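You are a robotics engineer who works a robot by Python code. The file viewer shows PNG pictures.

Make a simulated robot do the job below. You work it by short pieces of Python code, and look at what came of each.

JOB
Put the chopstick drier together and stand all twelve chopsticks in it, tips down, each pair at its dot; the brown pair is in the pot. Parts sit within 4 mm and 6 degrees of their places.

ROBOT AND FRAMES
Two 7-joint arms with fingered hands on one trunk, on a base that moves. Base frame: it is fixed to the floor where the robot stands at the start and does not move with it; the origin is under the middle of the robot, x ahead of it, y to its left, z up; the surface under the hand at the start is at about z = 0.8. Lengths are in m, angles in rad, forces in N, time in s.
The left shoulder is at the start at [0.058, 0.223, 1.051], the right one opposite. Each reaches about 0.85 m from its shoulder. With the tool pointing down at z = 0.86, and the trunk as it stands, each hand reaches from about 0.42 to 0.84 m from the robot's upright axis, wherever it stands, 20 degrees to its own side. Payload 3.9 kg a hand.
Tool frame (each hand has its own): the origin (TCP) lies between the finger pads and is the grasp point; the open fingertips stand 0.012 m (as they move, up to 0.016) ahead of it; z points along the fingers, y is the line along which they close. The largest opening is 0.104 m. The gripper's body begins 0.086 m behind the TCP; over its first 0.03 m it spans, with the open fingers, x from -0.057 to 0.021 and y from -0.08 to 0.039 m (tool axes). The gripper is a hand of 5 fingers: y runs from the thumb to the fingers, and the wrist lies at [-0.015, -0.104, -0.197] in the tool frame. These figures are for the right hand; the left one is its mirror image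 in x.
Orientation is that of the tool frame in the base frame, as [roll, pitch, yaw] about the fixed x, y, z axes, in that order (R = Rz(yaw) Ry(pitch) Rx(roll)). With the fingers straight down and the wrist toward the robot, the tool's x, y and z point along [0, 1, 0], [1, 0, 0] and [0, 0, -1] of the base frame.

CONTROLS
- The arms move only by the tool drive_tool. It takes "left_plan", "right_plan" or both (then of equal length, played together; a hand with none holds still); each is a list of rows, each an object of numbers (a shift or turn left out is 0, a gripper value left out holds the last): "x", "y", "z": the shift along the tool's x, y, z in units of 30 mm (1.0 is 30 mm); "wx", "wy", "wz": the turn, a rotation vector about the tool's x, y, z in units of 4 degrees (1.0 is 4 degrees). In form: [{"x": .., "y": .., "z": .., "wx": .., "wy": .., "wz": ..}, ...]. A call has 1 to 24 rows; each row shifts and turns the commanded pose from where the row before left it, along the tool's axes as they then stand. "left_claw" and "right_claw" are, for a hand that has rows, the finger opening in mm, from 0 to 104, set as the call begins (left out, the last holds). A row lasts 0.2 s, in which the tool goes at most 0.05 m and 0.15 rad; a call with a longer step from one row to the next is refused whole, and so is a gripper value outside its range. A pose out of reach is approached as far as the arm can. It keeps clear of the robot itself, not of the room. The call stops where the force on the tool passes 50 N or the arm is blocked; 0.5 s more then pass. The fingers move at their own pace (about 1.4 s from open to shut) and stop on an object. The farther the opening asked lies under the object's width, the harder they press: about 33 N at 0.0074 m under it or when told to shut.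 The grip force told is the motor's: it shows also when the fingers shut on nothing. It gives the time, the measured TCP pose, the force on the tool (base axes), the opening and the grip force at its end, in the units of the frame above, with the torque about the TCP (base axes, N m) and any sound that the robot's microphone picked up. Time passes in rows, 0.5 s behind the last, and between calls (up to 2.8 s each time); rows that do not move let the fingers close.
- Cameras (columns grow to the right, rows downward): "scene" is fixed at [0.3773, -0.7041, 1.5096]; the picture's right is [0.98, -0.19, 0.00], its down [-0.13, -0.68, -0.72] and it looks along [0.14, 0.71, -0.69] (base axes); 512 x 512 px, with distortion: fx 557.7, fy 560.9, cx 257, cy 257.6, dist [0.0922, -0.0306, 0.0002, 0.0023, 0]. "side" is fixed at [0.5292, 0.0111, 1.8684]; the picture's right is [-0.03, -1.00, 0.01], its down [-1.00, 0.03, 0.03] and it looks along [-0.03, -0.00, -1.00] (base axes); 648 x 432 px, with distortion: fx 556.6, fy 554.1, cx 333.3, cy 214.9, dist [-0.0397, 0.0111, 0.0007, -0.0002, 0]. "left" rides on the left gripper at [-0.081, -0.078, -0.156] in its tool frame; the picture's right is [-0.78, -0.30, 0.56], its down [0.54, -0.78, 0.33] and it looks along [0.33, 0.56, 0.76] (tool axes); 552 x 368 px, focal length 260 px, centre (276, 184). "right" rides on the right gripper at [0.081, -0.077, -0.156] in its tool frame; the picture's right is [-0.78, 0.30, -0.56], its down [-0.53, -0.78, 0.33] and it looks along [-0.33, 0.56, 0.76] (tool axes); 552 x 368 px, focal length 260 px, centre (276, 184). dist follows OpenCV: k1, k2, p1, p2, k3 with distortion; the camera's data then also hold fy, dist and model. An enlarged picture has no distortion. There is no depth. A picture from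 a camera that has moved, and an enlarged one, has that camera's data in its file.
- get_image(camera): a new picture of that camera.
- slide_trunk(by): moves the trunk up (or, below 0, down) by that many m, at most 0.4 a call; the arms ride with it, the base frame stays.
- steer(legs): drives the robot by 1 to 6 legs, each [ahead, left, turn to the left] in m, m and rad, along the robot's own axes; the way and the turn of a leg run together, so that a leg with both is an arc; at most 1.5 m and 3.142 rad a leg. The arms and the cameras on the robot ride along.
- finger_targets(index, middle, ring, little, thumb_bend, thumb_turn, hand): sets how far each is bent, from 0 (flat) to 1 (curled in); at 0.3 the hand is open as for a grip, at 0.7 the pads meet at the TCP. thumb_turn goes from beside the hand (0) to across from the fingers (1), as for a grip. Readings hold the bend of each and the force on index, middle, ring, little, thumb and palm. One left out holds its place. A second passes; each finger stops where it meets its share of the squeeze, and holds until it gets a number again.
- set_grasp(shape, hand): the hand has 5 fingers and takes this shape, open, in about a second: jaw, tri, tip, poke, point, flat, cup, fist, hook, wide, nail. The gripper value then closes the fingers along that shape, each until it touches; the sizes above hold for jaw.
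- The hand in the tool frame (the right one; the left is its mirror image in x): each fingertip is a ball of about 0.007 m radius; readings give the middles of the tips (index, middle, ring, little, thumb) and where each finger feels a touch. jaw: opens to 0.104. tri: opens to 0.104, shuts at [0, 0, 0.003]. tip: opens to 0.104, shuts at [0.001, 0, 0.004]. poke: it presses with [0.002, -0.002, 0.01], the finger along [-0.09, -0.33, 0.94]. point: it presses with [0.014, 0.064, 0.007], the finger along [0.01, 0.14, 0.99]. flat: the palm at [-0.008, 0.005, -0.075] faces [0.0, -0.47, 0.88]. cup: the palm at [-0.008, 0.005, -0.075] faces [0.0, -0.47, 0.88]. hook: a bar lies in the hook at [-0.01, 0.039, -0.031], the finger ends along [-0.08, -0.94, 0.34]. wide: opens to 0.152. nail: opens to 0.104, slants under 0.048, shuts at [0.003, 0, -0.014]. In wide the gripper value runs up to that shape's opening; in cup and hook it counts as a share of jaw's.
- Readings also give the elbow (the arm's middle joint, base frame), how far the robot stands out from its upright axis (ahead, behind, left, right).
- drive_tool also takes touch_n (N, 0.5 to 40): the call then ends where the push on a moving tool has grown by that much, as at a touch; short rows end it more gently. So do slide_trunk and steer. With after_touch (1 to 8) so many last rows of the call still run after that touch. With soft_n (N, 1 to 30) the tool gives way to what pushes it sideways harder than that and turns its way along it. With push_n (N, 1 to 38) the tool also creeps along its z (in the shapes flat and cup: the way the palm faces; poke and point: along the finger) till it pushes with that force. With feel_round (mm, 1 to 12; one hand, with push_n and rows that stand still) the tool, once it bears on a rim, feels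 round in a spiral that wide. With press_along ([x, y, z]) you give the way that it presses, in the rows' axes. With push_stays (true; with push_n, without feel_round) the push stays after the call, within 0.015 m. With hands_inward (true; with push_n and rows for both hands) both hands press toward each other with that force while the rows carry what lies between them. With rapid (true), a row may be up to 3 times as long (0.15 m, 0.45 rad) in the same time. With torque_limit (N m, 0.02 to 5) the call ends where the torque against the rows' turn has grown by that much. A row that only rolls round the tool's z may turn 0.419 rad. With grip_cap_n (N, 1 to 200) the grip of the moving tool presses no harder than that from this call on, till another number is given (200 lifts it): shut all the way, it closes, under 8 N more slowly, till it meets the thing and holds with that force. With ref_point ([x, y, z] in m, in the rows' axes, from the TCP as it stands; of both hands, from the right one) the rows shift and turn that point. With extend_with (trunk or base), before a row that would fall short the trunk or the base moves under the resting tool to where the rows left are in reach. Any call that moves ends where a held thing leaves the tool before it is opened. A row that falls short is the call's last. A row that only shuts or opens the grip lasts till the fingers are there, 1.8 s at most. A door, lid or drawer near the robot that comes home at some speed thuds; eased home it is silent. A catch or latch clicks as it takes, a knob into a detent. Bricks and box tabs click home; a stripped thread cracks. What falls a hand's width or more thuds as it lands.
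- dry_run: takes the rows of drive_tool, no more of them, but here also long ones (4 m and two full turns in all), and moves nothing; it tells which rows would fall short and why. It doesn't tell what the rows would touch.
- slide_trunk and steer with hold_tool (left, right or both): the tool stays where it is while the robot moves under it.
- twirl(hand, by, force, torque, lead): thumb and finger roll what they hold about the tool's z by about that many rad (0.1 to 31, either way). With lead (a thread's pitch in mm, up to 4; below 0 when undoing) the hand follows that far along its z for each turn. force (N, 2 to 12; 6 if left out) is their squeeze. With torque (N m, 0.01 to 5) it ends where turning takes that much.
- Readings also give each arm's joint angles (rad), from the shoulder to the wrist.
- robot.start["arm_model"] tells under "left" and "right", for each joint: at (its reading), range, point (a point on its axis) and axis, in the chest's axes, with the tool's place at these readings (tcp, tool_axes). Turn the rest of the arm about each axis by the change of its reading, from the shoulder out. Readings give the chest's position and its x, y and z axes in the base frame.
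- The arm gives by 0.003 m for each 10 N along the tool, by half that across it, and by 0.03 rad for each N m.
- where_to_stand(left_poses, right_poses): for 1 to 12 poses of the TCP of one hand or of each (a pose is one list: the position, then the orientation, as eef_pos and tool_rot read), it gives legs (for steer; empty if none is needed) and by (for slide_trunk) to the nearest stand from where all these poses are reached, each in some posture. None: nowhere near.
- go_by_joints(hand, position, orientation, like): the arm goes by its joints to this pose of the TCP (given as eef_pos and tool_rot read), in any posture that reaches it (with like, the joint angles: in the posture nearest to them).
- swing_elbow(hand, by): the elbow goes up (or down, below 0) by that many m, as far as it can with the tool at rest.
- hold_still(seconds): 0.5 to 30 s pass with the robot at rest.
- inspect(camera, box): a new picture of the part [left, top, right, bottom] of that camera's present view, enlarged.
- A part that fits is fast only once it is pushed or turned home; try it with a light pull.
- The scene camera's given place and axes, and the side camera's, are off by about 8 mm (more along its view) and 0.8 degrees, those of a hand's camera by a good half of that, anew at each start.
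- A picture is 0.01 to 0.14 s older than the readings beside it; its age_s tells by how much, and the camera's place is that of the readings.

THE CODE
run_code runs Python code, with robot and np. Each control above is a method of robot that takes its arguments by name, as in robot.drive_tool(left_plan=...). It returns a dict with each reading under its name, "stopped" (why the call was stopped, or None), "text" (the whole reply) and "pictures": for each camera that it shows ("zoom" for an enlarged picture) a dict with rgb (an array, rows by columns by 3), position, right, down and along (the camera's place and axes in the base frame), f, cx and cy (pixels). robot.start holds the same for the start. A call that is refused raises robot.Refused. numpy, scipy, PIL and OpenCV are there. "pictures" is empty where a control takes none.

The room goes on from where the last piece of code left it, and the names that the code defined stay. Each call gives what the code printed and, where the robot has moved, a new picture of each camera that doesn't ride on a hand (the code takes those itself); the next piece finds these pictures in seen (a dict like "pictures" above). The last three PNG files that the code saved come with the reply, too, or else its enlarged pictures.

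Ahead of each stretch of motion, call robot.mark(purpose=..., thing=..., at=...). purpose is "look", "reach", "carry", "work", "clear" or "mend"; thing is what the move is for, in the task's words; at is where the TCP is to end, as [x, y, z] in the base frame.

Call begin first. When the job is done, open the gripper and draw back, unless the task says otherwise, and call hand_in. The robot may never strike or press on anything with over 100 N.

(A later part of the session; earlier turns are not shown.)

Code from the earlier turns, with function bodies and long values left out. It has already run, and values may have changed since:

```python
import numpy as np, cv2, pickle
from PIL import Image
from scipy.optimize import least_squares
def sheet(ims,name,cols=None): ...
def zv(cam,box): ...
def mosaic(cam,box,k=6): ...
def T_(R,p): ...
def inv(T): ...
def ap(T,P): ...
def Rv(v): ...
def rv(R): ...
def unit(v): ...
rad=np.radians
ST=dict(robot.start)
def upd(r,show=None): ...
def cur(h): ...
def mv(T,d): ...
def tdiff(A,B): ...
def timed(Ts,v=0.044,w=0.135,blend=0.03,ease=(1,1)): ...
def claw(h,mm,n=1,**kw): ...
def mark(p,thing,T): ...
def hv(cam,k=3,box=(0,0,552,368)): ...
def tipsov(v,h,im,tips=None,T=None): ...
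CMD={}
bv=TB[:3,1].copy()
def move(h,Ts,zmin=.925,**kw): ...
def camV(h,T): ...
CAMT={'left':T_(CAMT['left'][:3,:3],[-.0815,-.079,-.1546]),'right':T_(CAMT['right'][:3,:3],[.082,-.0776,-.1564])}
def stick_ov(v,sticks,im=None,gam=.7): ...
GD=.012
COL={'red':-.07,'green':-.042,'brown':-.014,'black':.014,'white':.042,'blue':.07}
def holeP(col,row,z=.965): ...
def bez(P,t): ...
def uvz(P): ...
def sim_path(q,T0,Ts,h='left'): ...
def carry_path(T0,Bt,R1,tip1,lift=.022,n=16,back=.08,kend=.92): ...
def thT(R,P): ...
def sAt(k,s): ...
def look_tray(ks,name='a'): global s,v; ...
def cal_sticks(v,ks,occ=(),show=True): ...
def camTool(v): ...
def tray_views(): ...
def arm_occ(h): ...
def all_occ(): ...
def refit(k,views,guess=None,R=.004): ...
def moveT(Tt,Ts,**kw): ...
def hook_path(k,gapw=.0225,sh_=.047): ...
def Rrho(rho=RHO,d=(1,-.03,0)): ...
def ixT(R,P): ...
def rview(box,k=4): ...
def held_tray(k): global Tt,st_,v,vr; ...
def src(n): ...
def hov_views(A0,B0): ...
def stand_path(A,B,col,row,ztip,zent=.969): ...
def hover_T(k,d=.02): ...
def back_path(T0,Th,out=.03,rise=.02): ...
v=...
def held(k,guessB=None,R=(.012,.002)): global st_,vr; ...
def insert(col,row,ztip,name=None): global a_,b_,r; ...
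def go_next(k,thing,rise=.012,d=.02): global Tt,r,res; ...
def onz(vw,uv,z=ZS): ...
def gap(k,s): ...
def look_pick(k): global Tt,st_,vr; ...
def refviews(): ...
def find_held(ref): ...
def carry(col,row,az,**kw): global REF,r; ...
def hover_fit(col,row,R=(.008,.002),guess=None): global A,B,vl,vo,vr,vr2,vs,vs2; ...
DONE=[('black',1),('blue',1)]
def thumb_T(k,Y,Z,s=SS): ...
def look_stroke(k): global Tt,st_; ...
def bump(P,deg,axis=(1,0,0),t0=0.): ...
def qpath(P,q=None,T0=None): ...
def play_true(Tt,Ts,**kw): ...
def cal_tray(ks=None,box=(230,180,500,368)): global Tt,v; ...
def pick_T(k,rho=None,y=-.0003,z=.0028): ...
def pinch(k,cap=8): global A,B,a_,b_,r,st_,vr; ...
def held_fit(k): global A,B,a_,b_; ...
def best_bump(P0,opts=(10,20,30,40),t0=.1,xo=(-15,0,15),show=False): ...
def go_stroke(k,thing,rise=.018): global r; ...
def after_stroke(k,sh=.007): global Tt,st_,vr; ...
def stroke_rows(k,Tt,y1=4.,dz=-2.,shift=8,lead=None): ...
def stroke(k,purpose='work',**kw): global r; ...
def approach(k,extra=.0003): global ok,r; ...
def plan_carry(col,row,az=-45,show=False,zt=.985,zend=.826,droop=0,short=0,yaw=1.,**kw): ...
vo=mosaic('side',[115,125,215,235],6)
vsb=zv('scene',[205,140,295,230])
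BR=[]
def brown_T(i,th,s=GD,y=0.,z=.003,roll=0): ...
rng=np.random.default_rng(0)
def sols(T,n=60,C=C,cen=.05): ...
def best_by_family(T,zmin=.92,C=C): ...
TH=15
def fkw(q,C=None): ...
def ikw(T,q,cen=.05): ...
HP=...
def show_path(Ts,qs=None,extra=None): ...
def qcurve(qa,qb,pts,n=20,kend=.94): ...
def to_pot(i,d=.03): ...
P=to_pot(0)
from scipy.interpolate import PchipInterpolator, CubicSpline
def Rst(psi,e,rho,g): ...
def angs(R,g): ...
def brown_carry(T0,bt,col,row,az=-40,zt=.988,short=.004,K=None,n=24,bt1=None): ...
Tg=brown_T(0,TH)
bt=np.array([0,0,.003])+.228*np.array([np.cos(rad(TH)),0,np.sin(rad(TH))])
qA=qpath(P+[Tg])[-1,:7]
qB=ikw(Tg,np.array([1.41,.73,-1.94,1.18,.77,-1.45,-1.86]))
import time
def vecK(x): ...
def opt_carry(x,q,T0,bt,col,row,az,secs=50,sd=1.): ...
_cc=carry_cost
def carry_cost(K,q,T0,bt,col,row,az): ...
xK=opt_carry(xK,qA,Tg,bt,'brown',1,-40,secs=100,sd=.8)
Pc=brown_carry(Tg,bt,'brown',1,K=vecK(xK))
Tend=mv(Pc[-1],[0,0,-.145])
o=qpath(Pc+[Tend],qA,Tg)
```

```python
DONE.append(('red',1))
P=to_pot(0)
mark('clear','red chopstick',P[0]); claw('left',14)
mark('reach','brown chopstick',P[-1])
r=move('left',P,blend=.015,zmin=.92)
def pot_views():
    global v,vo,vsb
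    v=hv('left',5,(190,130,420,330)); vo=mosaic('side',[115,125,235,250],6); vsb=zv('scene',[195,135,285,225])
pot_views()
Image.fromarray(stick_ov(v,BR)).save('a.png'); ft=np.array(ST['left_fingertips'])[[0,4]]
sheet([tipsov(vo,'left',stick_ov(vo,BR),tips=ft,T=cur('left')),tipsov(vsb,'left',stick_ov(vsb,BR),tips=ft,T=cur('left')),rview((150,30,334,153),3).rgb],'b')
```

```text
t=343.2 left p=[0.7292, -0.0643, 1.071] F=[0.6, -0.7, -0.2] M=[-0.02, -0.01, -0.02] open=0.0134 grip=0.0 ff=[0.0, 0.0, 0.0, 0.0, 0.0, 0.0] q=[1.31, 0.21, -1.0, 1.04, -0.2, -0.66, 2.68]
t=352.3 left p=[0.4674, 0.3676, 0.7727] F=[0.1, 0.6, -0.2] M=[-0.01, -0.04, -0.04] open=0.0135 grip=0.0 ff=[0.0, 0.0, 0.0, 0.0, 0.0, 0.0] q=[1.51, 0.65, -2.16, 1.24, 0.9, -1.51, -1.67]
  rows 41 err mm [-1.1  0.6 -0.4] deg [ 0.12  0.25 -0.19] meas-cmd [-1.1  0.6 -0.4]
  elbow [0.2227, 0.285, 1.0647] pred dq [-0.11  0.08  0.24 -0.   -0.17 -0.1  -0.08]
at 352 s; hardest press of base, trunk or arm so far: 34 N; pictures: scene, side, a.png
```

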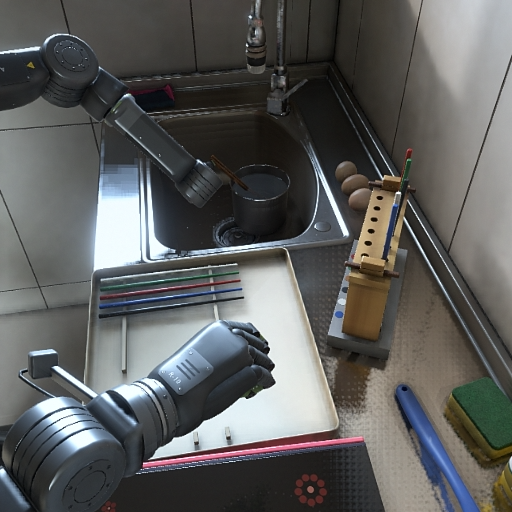

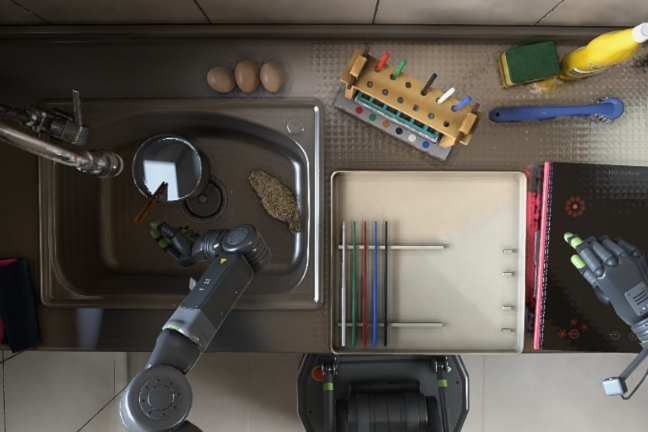

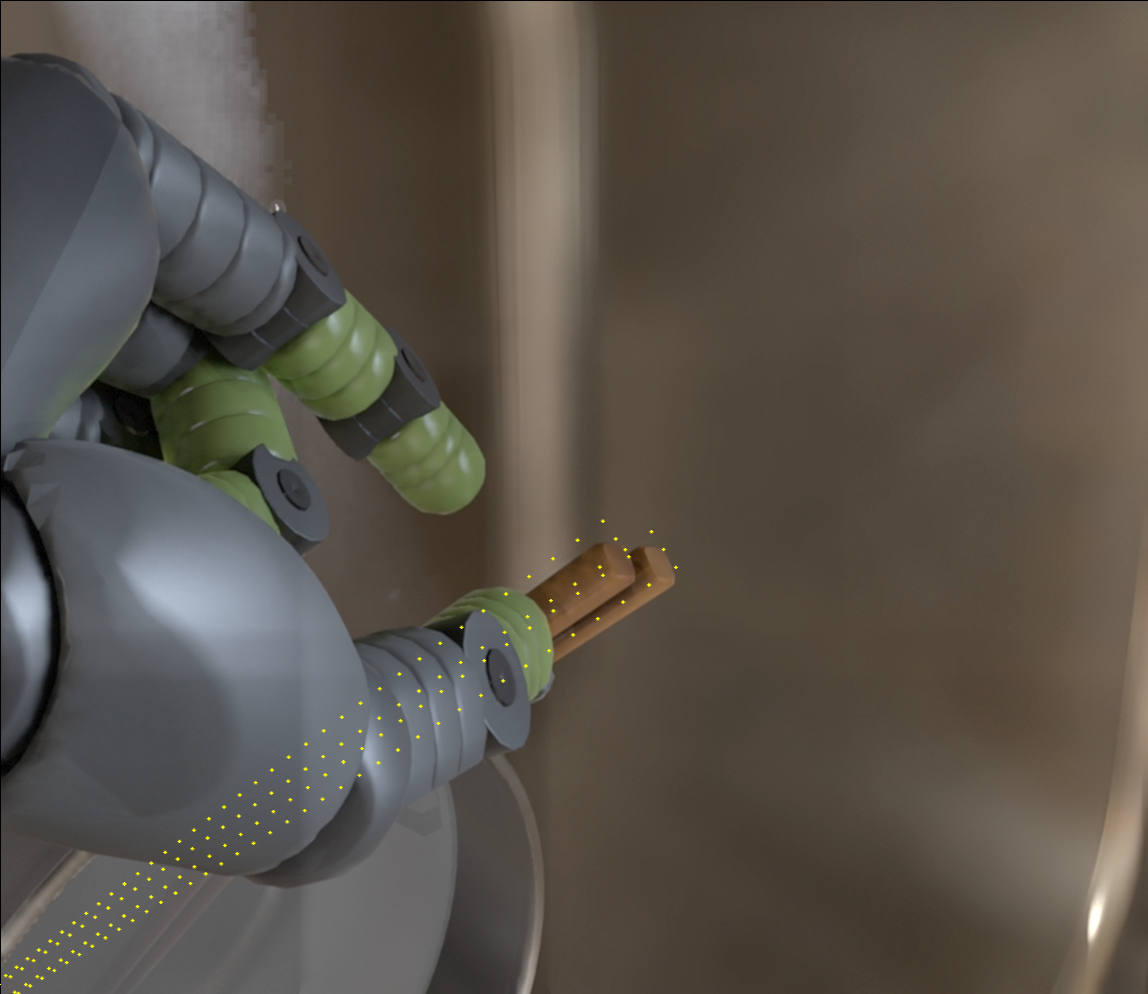

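```python
print(ft*1000)
c1=tipsov(vo,'left',stick_ov(vo,BR),tips=ft,T=cur('left'))[350:,:450]; c2=tipsov(vsb,'left',stick_ov(vsb,BR),tips=ft,T=cur('left'))
Image.fromarray(c1).resize((c1.shape[1]*3,c1.shape[0]*3),Image.LANCZOS).save('a.png'); Image.fromarray(c2).resize((1024,1024),Image.LANCZOS).save('b.png')
Image.fromarray(rview((150,30,334,153),3).rgb).save('c.png')
```

```text
[[ -1.2  14.    4.4]
 [ -0.3 -15.1   2.6]]
at 352 s; hardest press of base, trunk or arm so far: 34 N; pictures: a.png, b.png, c.png
```

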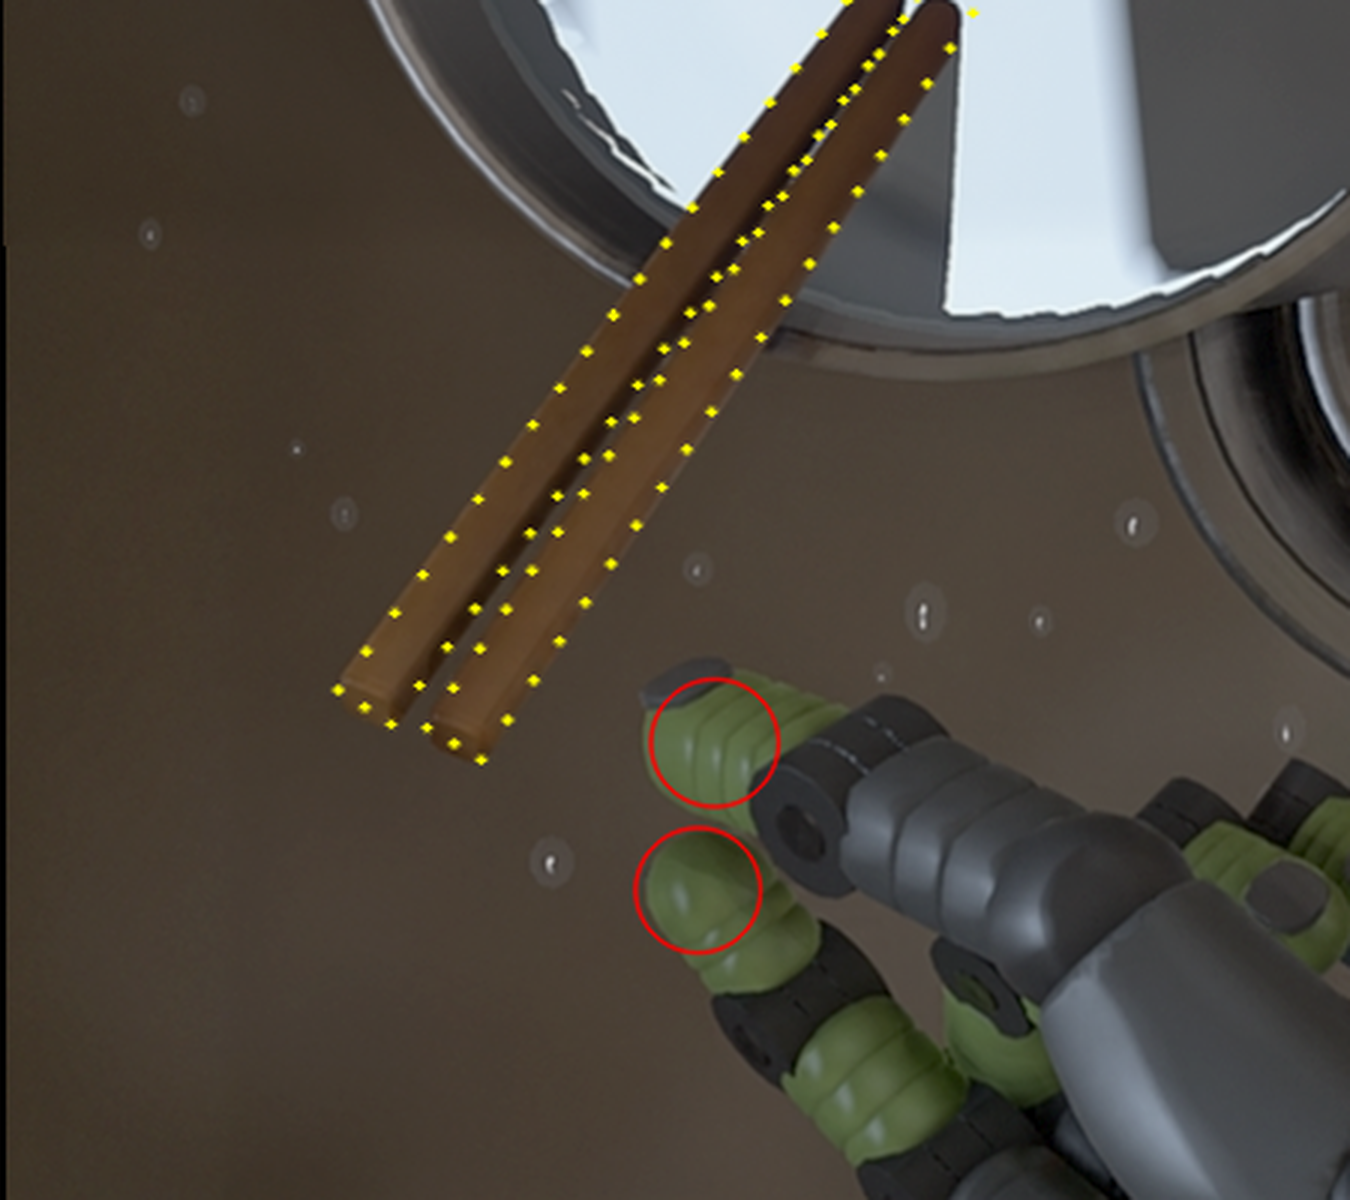

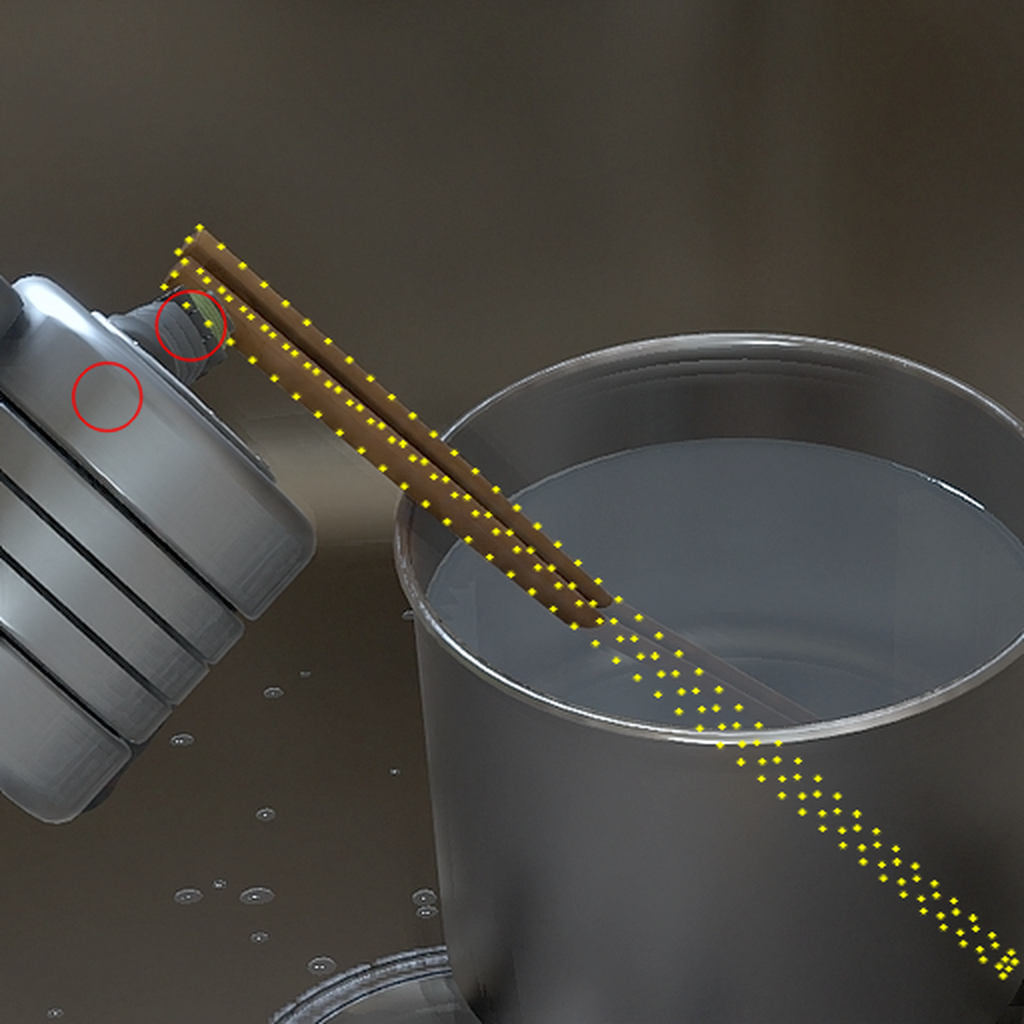

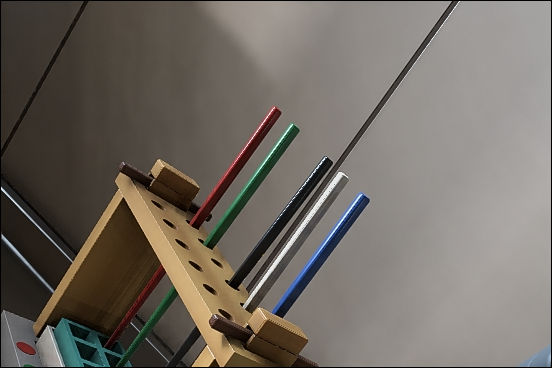

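```python
def hand_delta(i,uv_end,thumb_uv,index_uv):
    T=cur('left'); Tc=T@CAMT['left']; base=camV('left',T)
    v.own=np.zeros(6); Tp=camTool(v); ft=np.array(ST['left_fingertips'])
    def projL(P,d): return v.proj(ap(Tp@inv(mv(T,d)),P))
    def f(x):
        d=x*.001
        return np.r_[(projL(BR[i][0],d)-uv_end)/3.,(vo.proj(ap(T,ft[4])+d)-thumb_uv)/2.5,(vo.proj(ap(T,ft[0])+d)-index_uv)/2.5,(x-[-.8,.6,-2])/2.]
    s=least_squares(f,np.zeros(3)); print('true-reading',s.x.round(2),'res',s.fun.round(1)); return mv(T,s.x*.001)
Tt=hand_delta(0,np.array([619.,563.]),np.array([710/3,735/3+350]),np.array([700/3,890/3+350]))
for i in (0,1): print('stick',i,'in tool',(ap(inv(Tt),BR[i][0]+GD*unit(BR[i][1]-BR[i][0]))*1000).round(1))
def ovL(Tt,sticks):
    v.own=np.zeros(6); M=camTool(v)@inv(Tt); return stick_ov(v,[(ap(M,a),ap(M,b)) for a,b in sticks])
Image.fromarray(ovL(Tt,BR)[380:760,330:760]).resize((1290,1140),Image.LANCZOS).save('a.png')
```

```text
true-reading [-0.39  1.24 -2.37] res [ 0.7 -0.8 -0.1  1.2 -1.   0.2  0.2  0.3 -0.2]
stick 0 in tool [-0.1 -3.4 31.8]
stick 1 in tool [-3.5 -5.2 40.9]
at 352 s; hardest press of base, trunk or arm so far: 34 N; pictures: a.png
```

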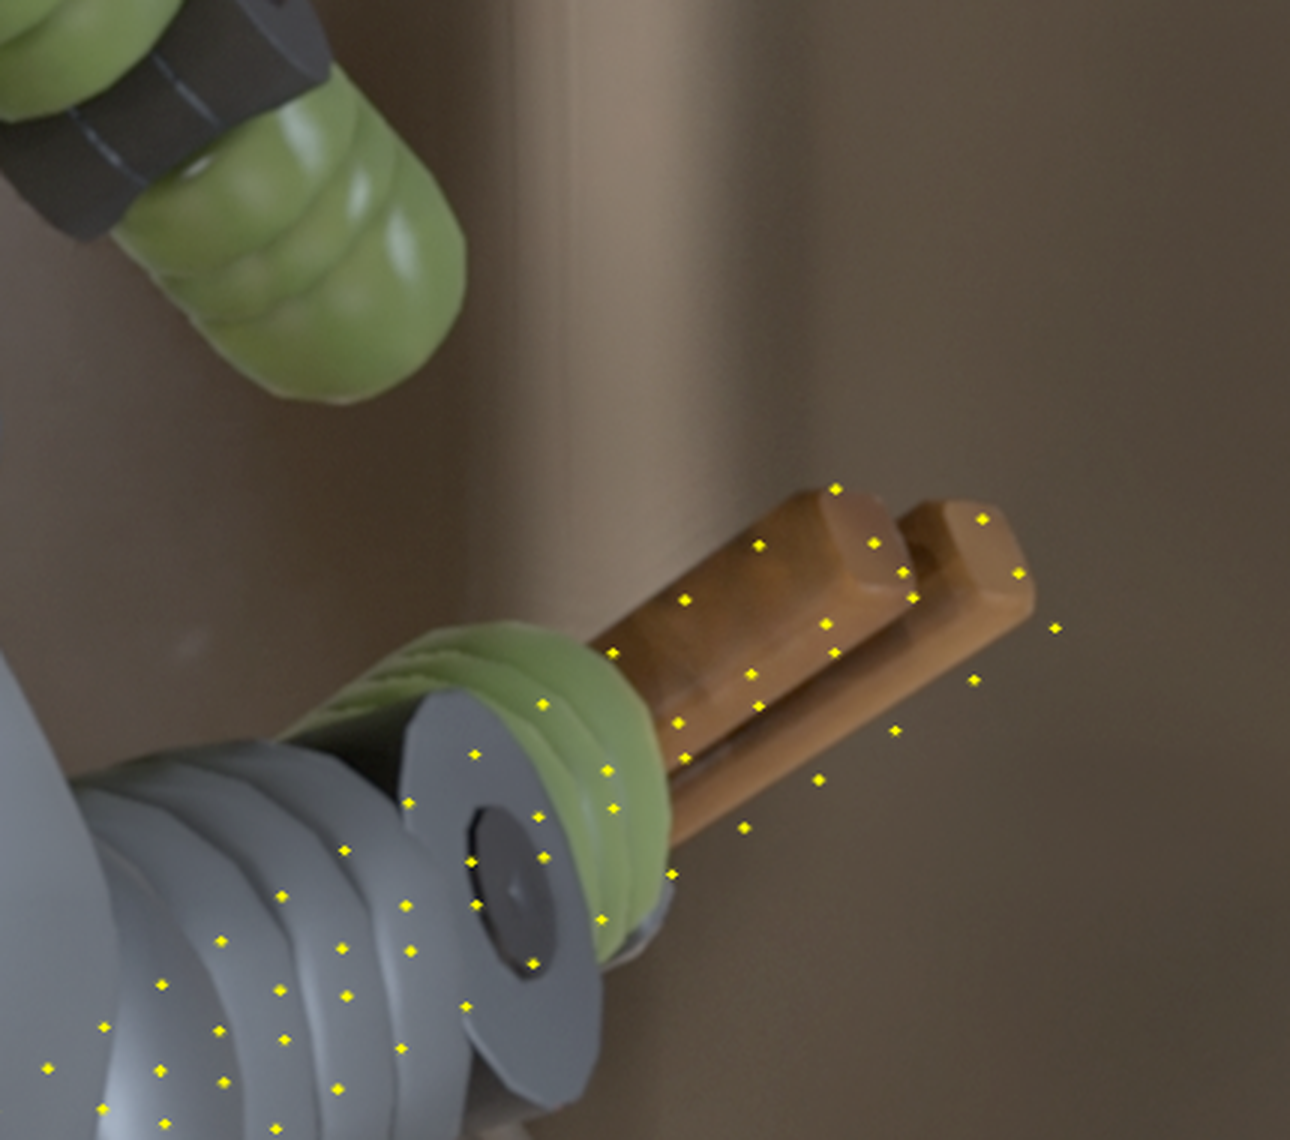

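```python
n_=np.array([.613,-.253,.748]); BR[1]=(BR[1][0]-.0017*n_,BR[1][1])
Tg=brown_T(0,TH,y=-.0004,z=.0037); mark('reach','brown chopstick',Tg)
r=moveT(Tt,[mv(Tg,-.014*Tg[:3,2]),Tg],v=.008,blend=.005)
pot_views(); ft=np.array(ST['left_fingertips'])[[0,4]]; print(r.get('left_touch'))
Tt=mv(cur('left'),[-.0004,.0012,-.0024])
Image.fromarray(ovL(Tt,BR)[380:760,330:760]).resize((1290,1140),Image.LANCZOS).save('a.png')
c1=tipsov(vo,'left',stick_ov(vo,BR),tips=ft,T=Tt)[400:,:400]; Image.fromarray(c1).resize((c1.shape[1]*3,c1.shape[0]*3),Image.LANCZOS).save('b.png')
for i in (0,1): print('stick',i,'in tool',(ap(inv(Tt),BR[i][0]+GD*unit(BR[i][1]-BR[i][0]))*1000).round(1))
```

```text
t=354.2 left p=[0.4873, 0.3897, 0.7702] F=[-0.5, -0.2, 0.2] M=[0.02, 0.0, 0.01] open=0.0135 grip=0.0 ff=[0.0, 0.0, 0.1, 0.0, 0.0, 0.0] q=[1.49, 0.63, -2.15, 1.12, 0.9, -1.44, -1.74]
  rows 7 err mm [ 2.6 -0.2  0.1] deg [ 0.02 -0.2  -0.09] meas-cmd [ 1.6  0.4 -0.4]
  elbow [0.2242, 0.285, 1.0604] pred dq [-0.    0.    0.   -0.   -0.01  0.   -0.  ]
None
stick 0 in tool [-1.6  1.3  2.4]
stick 1 in tool [-4.9  1.1 11.5]
at 354 s; hardest press of base, trunk or arm so far: 34 N; pictures: scene, side, a.png, b.png
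```

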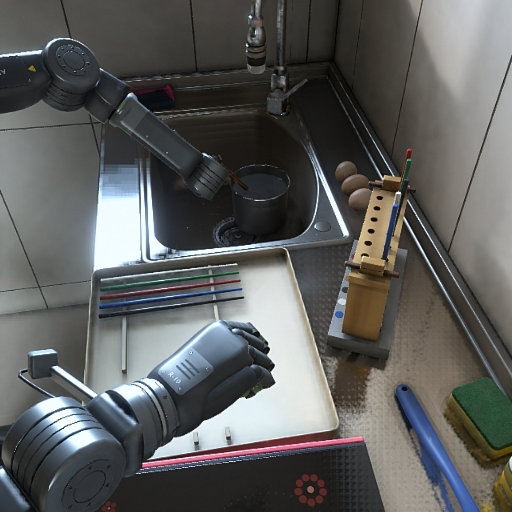

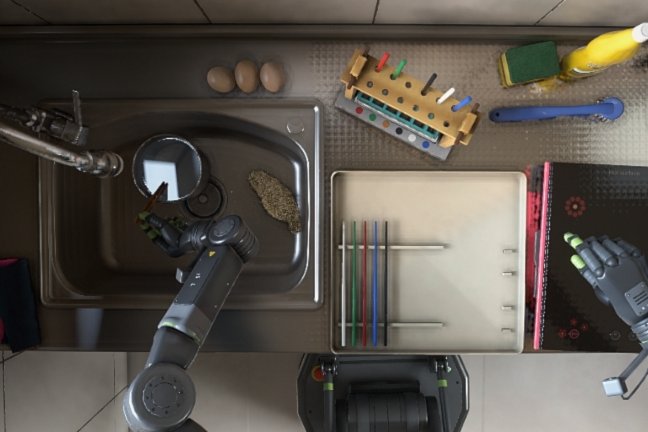

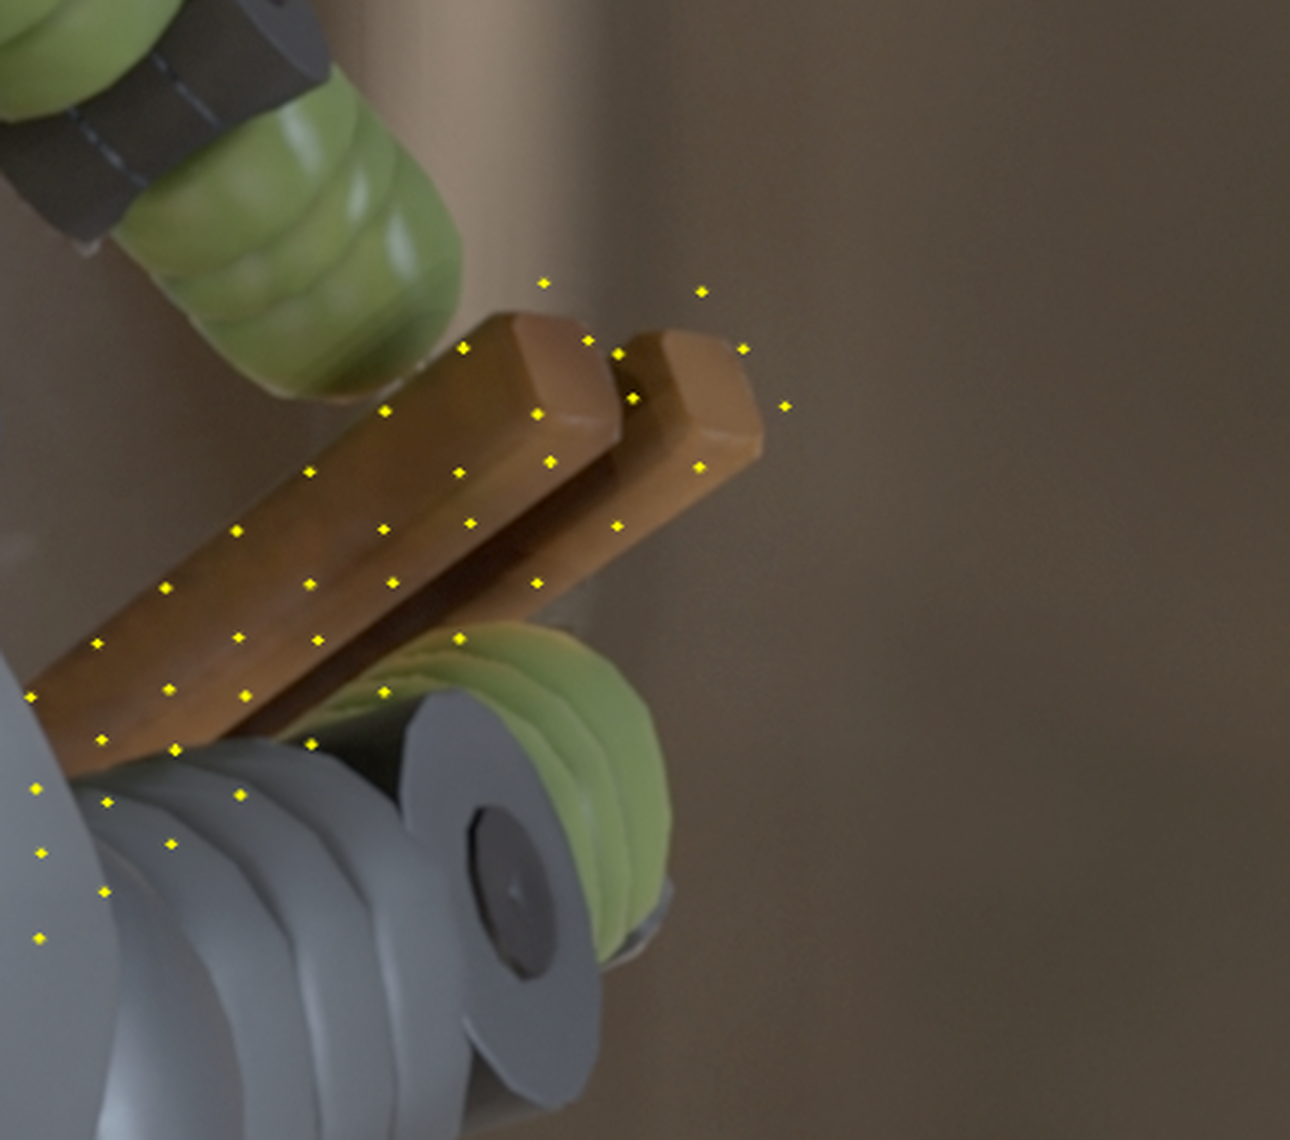

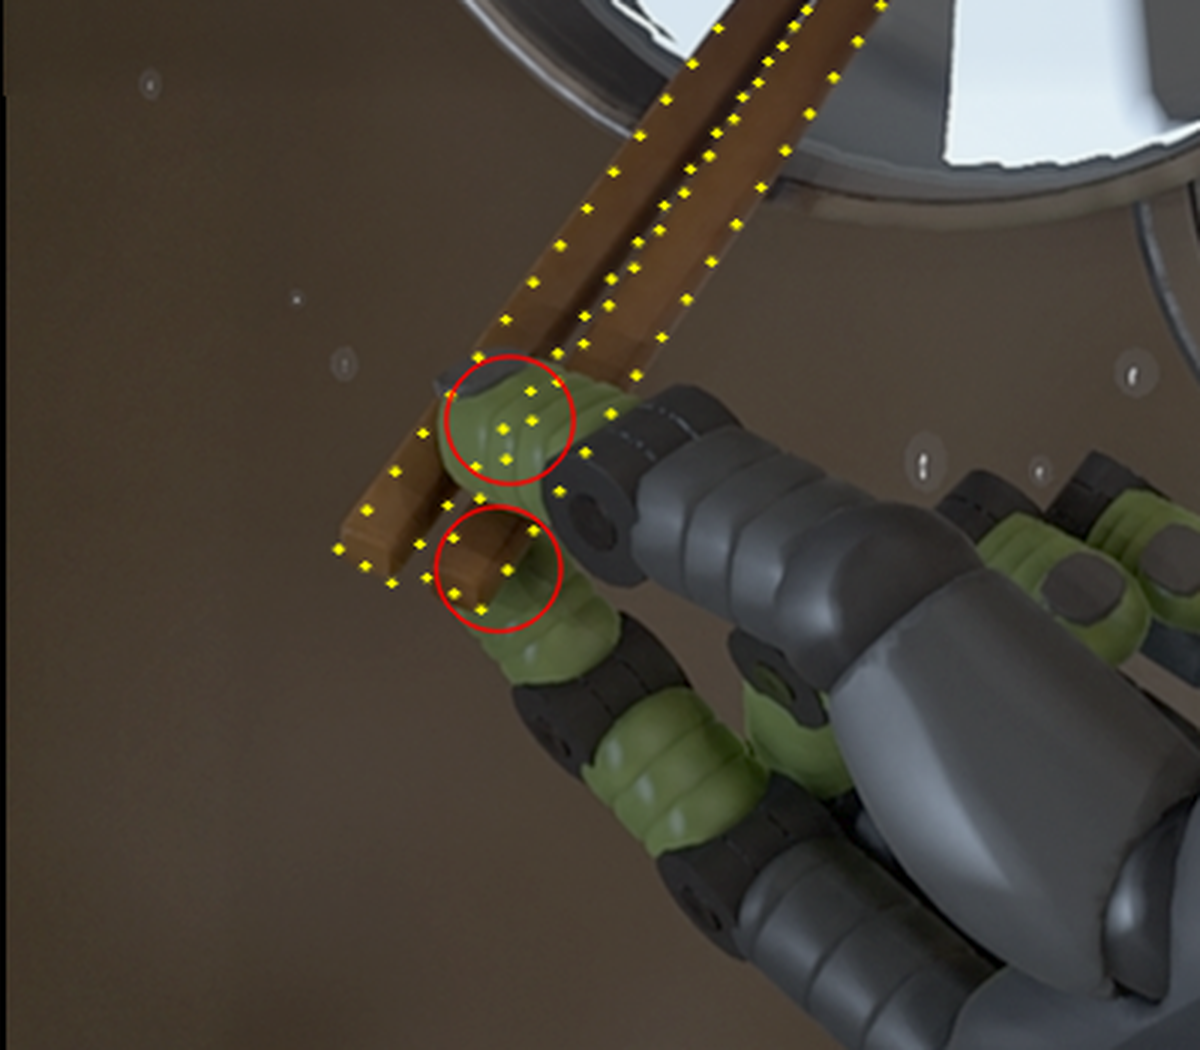

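```python
Tt=hand_delta(0,np.array([330+567/3,380+373/3]),np.array([507/3,417/3+400]),np.array([500/3,570/3+400]))
for i in (0,1): print('stick',i,'in tool',(ap(inv(Tt),BR[i][0]+GD*unit(BR[i][1]-BR[i][0]))*1000).round(1))
```

```text
true-reading [-1.29  1.99 -2.49] res [ 1.  -1.2 -0.7  1.3 -1.2  0.8 -0.2  0.7 -0.2]
stick 0 in tool [-0.7  0.5  2.3]
stick 1 in tool [-4.1  0.3 11.3]
at 354 s; hardest press of base, trunk or arm so far: 34 N; pictures: none, as the robot has not moved
```

```python
r=upd(robot.drive_tool(left_plan=[dict(z=-.0016/.03),dict(z=0),dict(z=0)],left_claw=0.,grip_cap_n=7),'left'); CMD['left']=CMD['left']@T_(np.eye(3),[0,0,-.0016])
print(ST['left_fingertips'][0],ST['left_fingertips'][4],r.get('left_touch'))
pot_views(); ft=np.array(ST['left_fingertips'])[[0,4]]
Tt=mv(cur('left'),[-.001,.0016,-.0024])
Image.fromarray(ovL(Tt,BR)[380:760,330:760]).resize((1290,1140),Image.LANCZOS).save('a.png')
sheet([stick_ov(vo,BR),stick_ov(vsb,BR)],'b')
```

```text
t=355.3 left p=[0.4847, 0.3888, 0.7703] F=[0.2, -0.5, 0.4] M=[-0.04, -0.02, 0.0] open=0.004 grip=7.4 ff=[5.9, 0.0, 0.0, 0.0, 6.0, 0.0] q=[1.49, 0.64, -2.15, 1.13, 0.89, -1.44, -1.74]
[-0.0021, 0.0079, 0.004] [-0.0003, -0.0086, 0.0034] [[-0.0018, 0.0027, 0.0038], None, None, None, [-0.0009, -0.0029, 0.0024]]
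at 355 s; hardest press of base, trunk or arm so far: 34 N; pictures: scene, side, a.png, b.png
```

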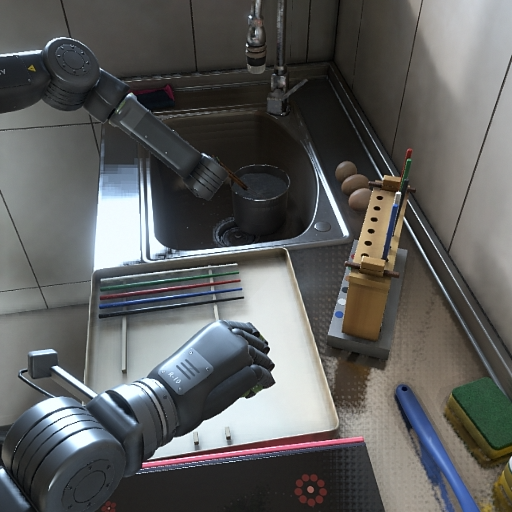

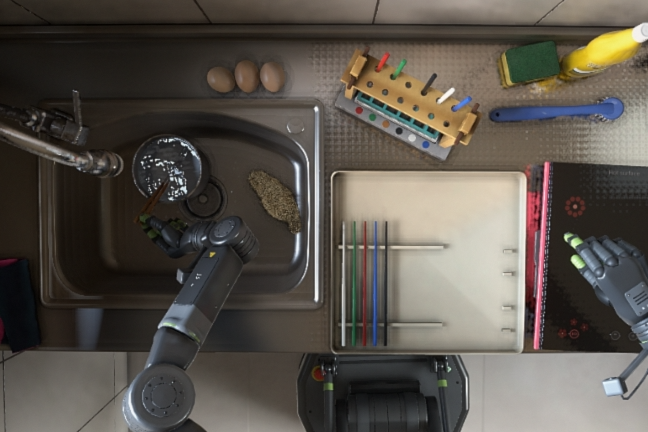

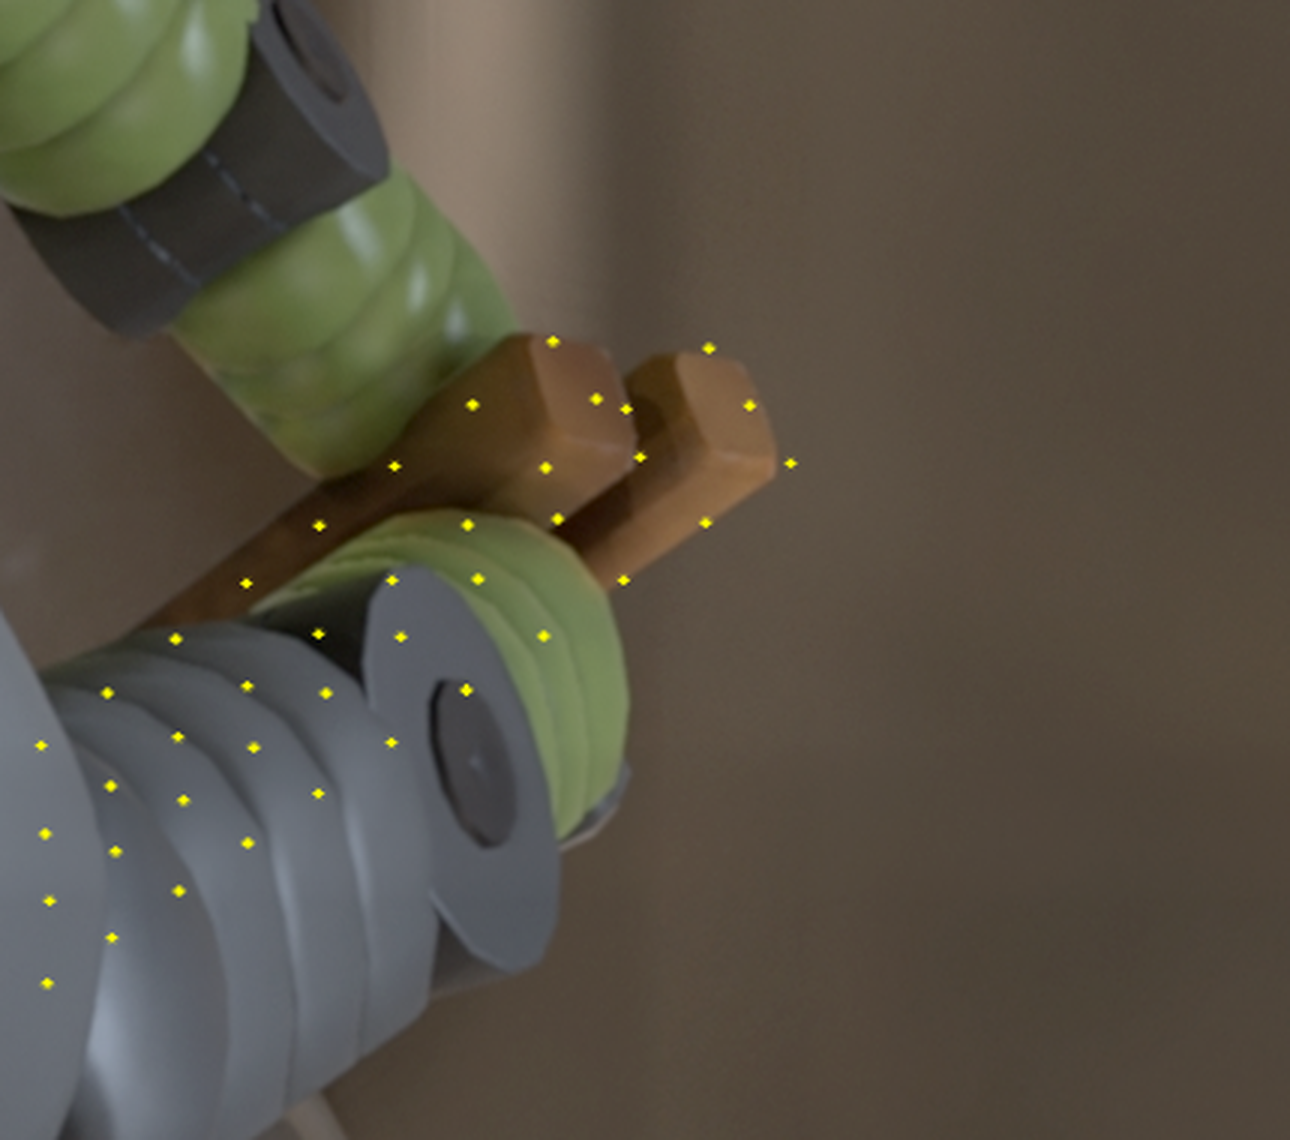

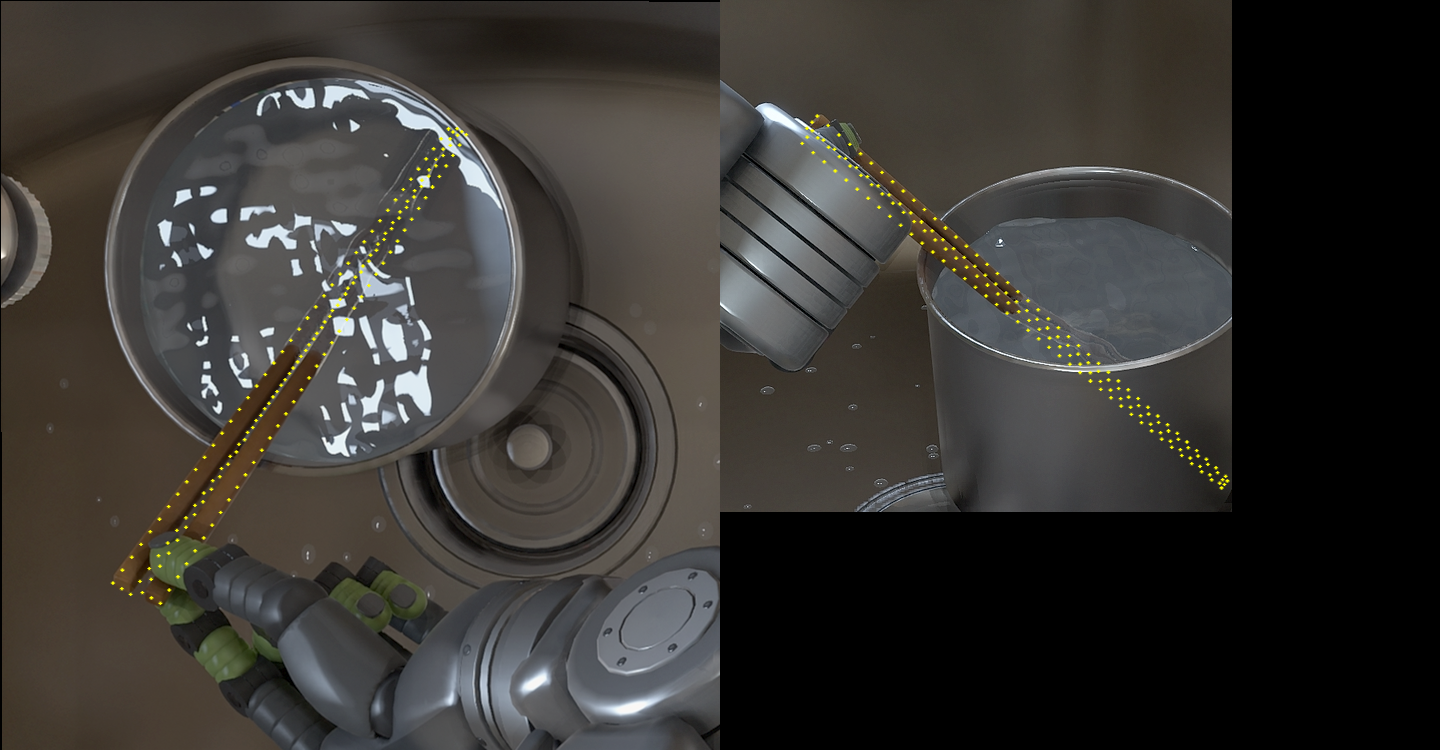

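```python
def gvec(pitch,yaw=0.): return unit([1,np.tan(rad(yaw)),np.tan(rad(pitch))])
pp=np.array([0,0,.003]); a_,b_=pp-.0125*gvec(15),pp+.2275*gvec(15); bt=pp+.2275*gvec(20,-.5)
q0=np.array(ST['left_joint angles']); T0=cur('left')
xK=opt_carry(xK,q0,T0,bt,'brown',1,-40,secs=40,sd=.5)
Pc=brown_carry(T0,bt,'brown',1,K=vecK(xK)); Tend=mv(Pc[-1],[0,0,-.145]); o=qpath(Pc+[Tend])
for T,q in zip(Pc+[Tend],o):
    tp=ap(T,bt); t2=ap(T,b_); print(T[:3,3].round(3),'tip',tp.round(3),uvz(tp)[0,:2].round(3),uvz(t2)[0].round(3),np.hypot(*(t2[:2]-[.589,.355])).round(3),q[:8].round(2))
print(len(timed([T0]+Pc,blend=.02)))
```

```text
91 (np.float64(4.147181488135248), (np.float64(0.34), np.float64(-0.98), np.float64(11.3), np.float64(4.41), np.float64(0.158), np.float64(1.054), array([ 1.45,  0.18, -1.13,  1.13,  0.17, -0.98,  2.38]))) [  19.    0.   39.   61.  -26.  -14.  437.   60.  917.  512. -148. 1069.   88.]
[0.473 0.391 0.784] tip [0.642 0.347 0.637] [-0.389 -0.259] [-0.369 -0.257  0.635] 0.052 [ 1.53  0.69 -2.16  1.23  0.88 -1.47 -1.71  0.41]
[0.463 0.392 0.801] tip [0.635 0.347 0.657] [-0.385 -0.266] [-0.365 -0.264  0.655] 0.046 [ 1.58  0.74 -2.16  1.33  0.87 -1.51 -1.68  0.41]
[0.453 0.391 0.824] tip [0.629 0.345 0.686] [-0.38 -0.27] [-0.361 -0.268  0.684] 0.043 [ 1.64  0.81 -2.16  1.44  0.86 -1.55 -1.65  0.41]
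[0.442 0.387 0.856] tip [0.626 0.338 0.729] [-0.374 -0.269] [-0.354 -0.267  0.728] 0.046 [ 1.72  0.88 -2.13  1.57  0.86 -1.59 -1.62  0.41]
[0.435 0.381 0.881] tip [0.628 0.329 0.77 ] [-0.367 -0.263] [-0.347 -0.26   0.769] 0.055 [ 1.77  0.94 -2.09  1.65  0.89 -1.61 -1.59  0.39]
[0.435 0.363 0.891] tip [0.637 0.313 0.797] [-0.357 -0.248] [-0.337 -0.244  0.797] 0.074 [ 1.79  0.94 -2.04  1.68  0.95 -1.62 -1.52  0.38]
[0.435 0.315 0.897] tip [0.649 0.279 0.826] [-0.333 -0.221] [-0.314 -0.214  0.828] 0.111 [ 1.78  0.88 -1.95  1.68  1.08 -1.66 -1.34  0.35]
[0.435 0.247 0.901] tip [0.659 0.237 0.855] [-0.3   -0.192] [-0.283 -0.183  0.861] 0.154 [ 1.76  0.8  -1.83  1.67  1.21 -1.67 -1.09  0.34]
[0.436 0.172 0.905] tip [0.662 0.193 0.882] [-0.264 -0.168] [-0.249 -0.158  0.892] 0.194 [ 1.74  0.7  -1.73  1.67  1.3  -1.64 -0.81  0.34]
[0.436 0.103 0.91 ] tip [0.658 0.156 0.904] [-0.229 -0.154] [-0.217 -0.144  0.916] 0.226 [ 1.72  0.62 -1.65  1.67  1.34 -1.58 -0.54  0.37]
[0.437 0.051 0.919] tip [0.651 0.132 0.916] [-0.204 -0.148] [-0.195 -0.139  0.931] 0.245 [ 1.71  0.57 -1.58  1.67  1.35 -1.52 -0.33  0.43]
[0.442 0.005 0.934] tip [0.644 0.11  0.926] [-0.182 -0.144] [-0.175 -0.135  0.942] 0.262 [ 1.71  0.52 -1.52  1.65  1.36 -1.47 -0.16  0.48]
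[ 0.451 -0.042  0.956] tip [0.639 0.087 0.935] [-0.159 -0.138] [-0.156 -0.13   0.953] 0.28 [ 1.71  0.47 -1.45  1.61  1.36 -1.41  0.01  0.54]
[ 0.464 -0.084  0.984] tip [0.633 0.065 0.945] [-0.136 -0.132] [-0.137 -0.127  0.964] 0.297 [ 1.71  0.42 -1.39  1.57  1.34 -1.34  0.2   0.6 ]
[ 0.48  -0.119  1.014] tip [0.626 0.046 0.953] [-0.117 -0.129] [-0.12  -0.126  0.973] 0.31 [ 1.72  0.38 -1.35  1.54  1.28 -1.27  0.41  0.67]
[ 0.497 -0.141  1.045] tip [0.618 0.034 0.961] [-0.102 -0.13 ] [-0.108 -0.13   0.98 ] 0.318 [ 1.73  0.36 -1.31  1.53  1.19 -1.22  0.64  0.73]
[ 0.516 -0.148  1.075] tip [0.61  0.031 0.967] [-0.096 -0.136] [-0.104 -0.139  0.985] 0.316 [ 1.73  0.36 -1.27  1.53  1.08 -1.19  0.87  0.76]
[ 0.545 -0.146  1.113] tip [0.606 0.021 0.97 ] [-0.085 -0.135] [-0.095 -0.142  0.985] 0.322 [ 1.73  0.35 -1.22  1.49  0.97 -1.17  1.12  0.76]
[ 0.582 -0.144  1.155] tip [ 0.611 -0.009  0.973] [-0.062 -0.116] [-0.073 -0.128  0.985] 0.349 [ 1.73  0.31 -1.16  1.4   0.83 -1.15  1.41  0.71]
[ 0.619 -0.141  1.192] tip [ 0.629 -0.05   0.982] [-0.034 -0.081] [-0.044 -0.096  0.99 ] 0.39 [ 1.73  0.25 -1.11  1.28  0.68 -1.14  1.68  0.65]
[ 0.649 -0.137  1.211] tip [ 0.652 -0.084  0.988] [-0.015 -0.044] [-0.024 -0.061  0.993] 0.426 [ 1.72  0.19 -1.08  1.18  0.56 -1.11  1.88  0.59]
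[ 0.668 -0.13   1.214] tip [ 0.671 -0.102  0.987] [-0.009 -0.019] [-0.017 -0.037  0.99 ] 0.447 [ 1.71  0.15 -1.06  1.1   0.49 -1.08  2.    0.55]
[ 0.685 -0.121  1.216] tip [ 0.687 -0.111  0.987] [-0.008 -0.001] [-0.015 -0.019  0.989] 0.459 [ 1.7   0.12 -1.05  1.04  0.43 -1.07  2.1   0.52]
[ 0.696 -0.109  1.217] tip [ 0.698 -0.111  0.988] [-0.014  0.009] [-0.02  -0.01   0.989] 0.462 [ 1.71  0.1  -1.04  0.98  0.39 -1.07  2.17  0.51]
[ 0.696 -0.109  1.072] tip [ 0.698 -0.111  0.843] [-0.014  0.009] [-0.02  -0.01   0.844] 0.462 [ 1.45  0.18 -1.13  1.13  0.17 -0.98  2.38  0.51]
37
at 355 s; hardest press of base, trunk or arm so far: 34 N; pictures: none, as the robot has not moved
```

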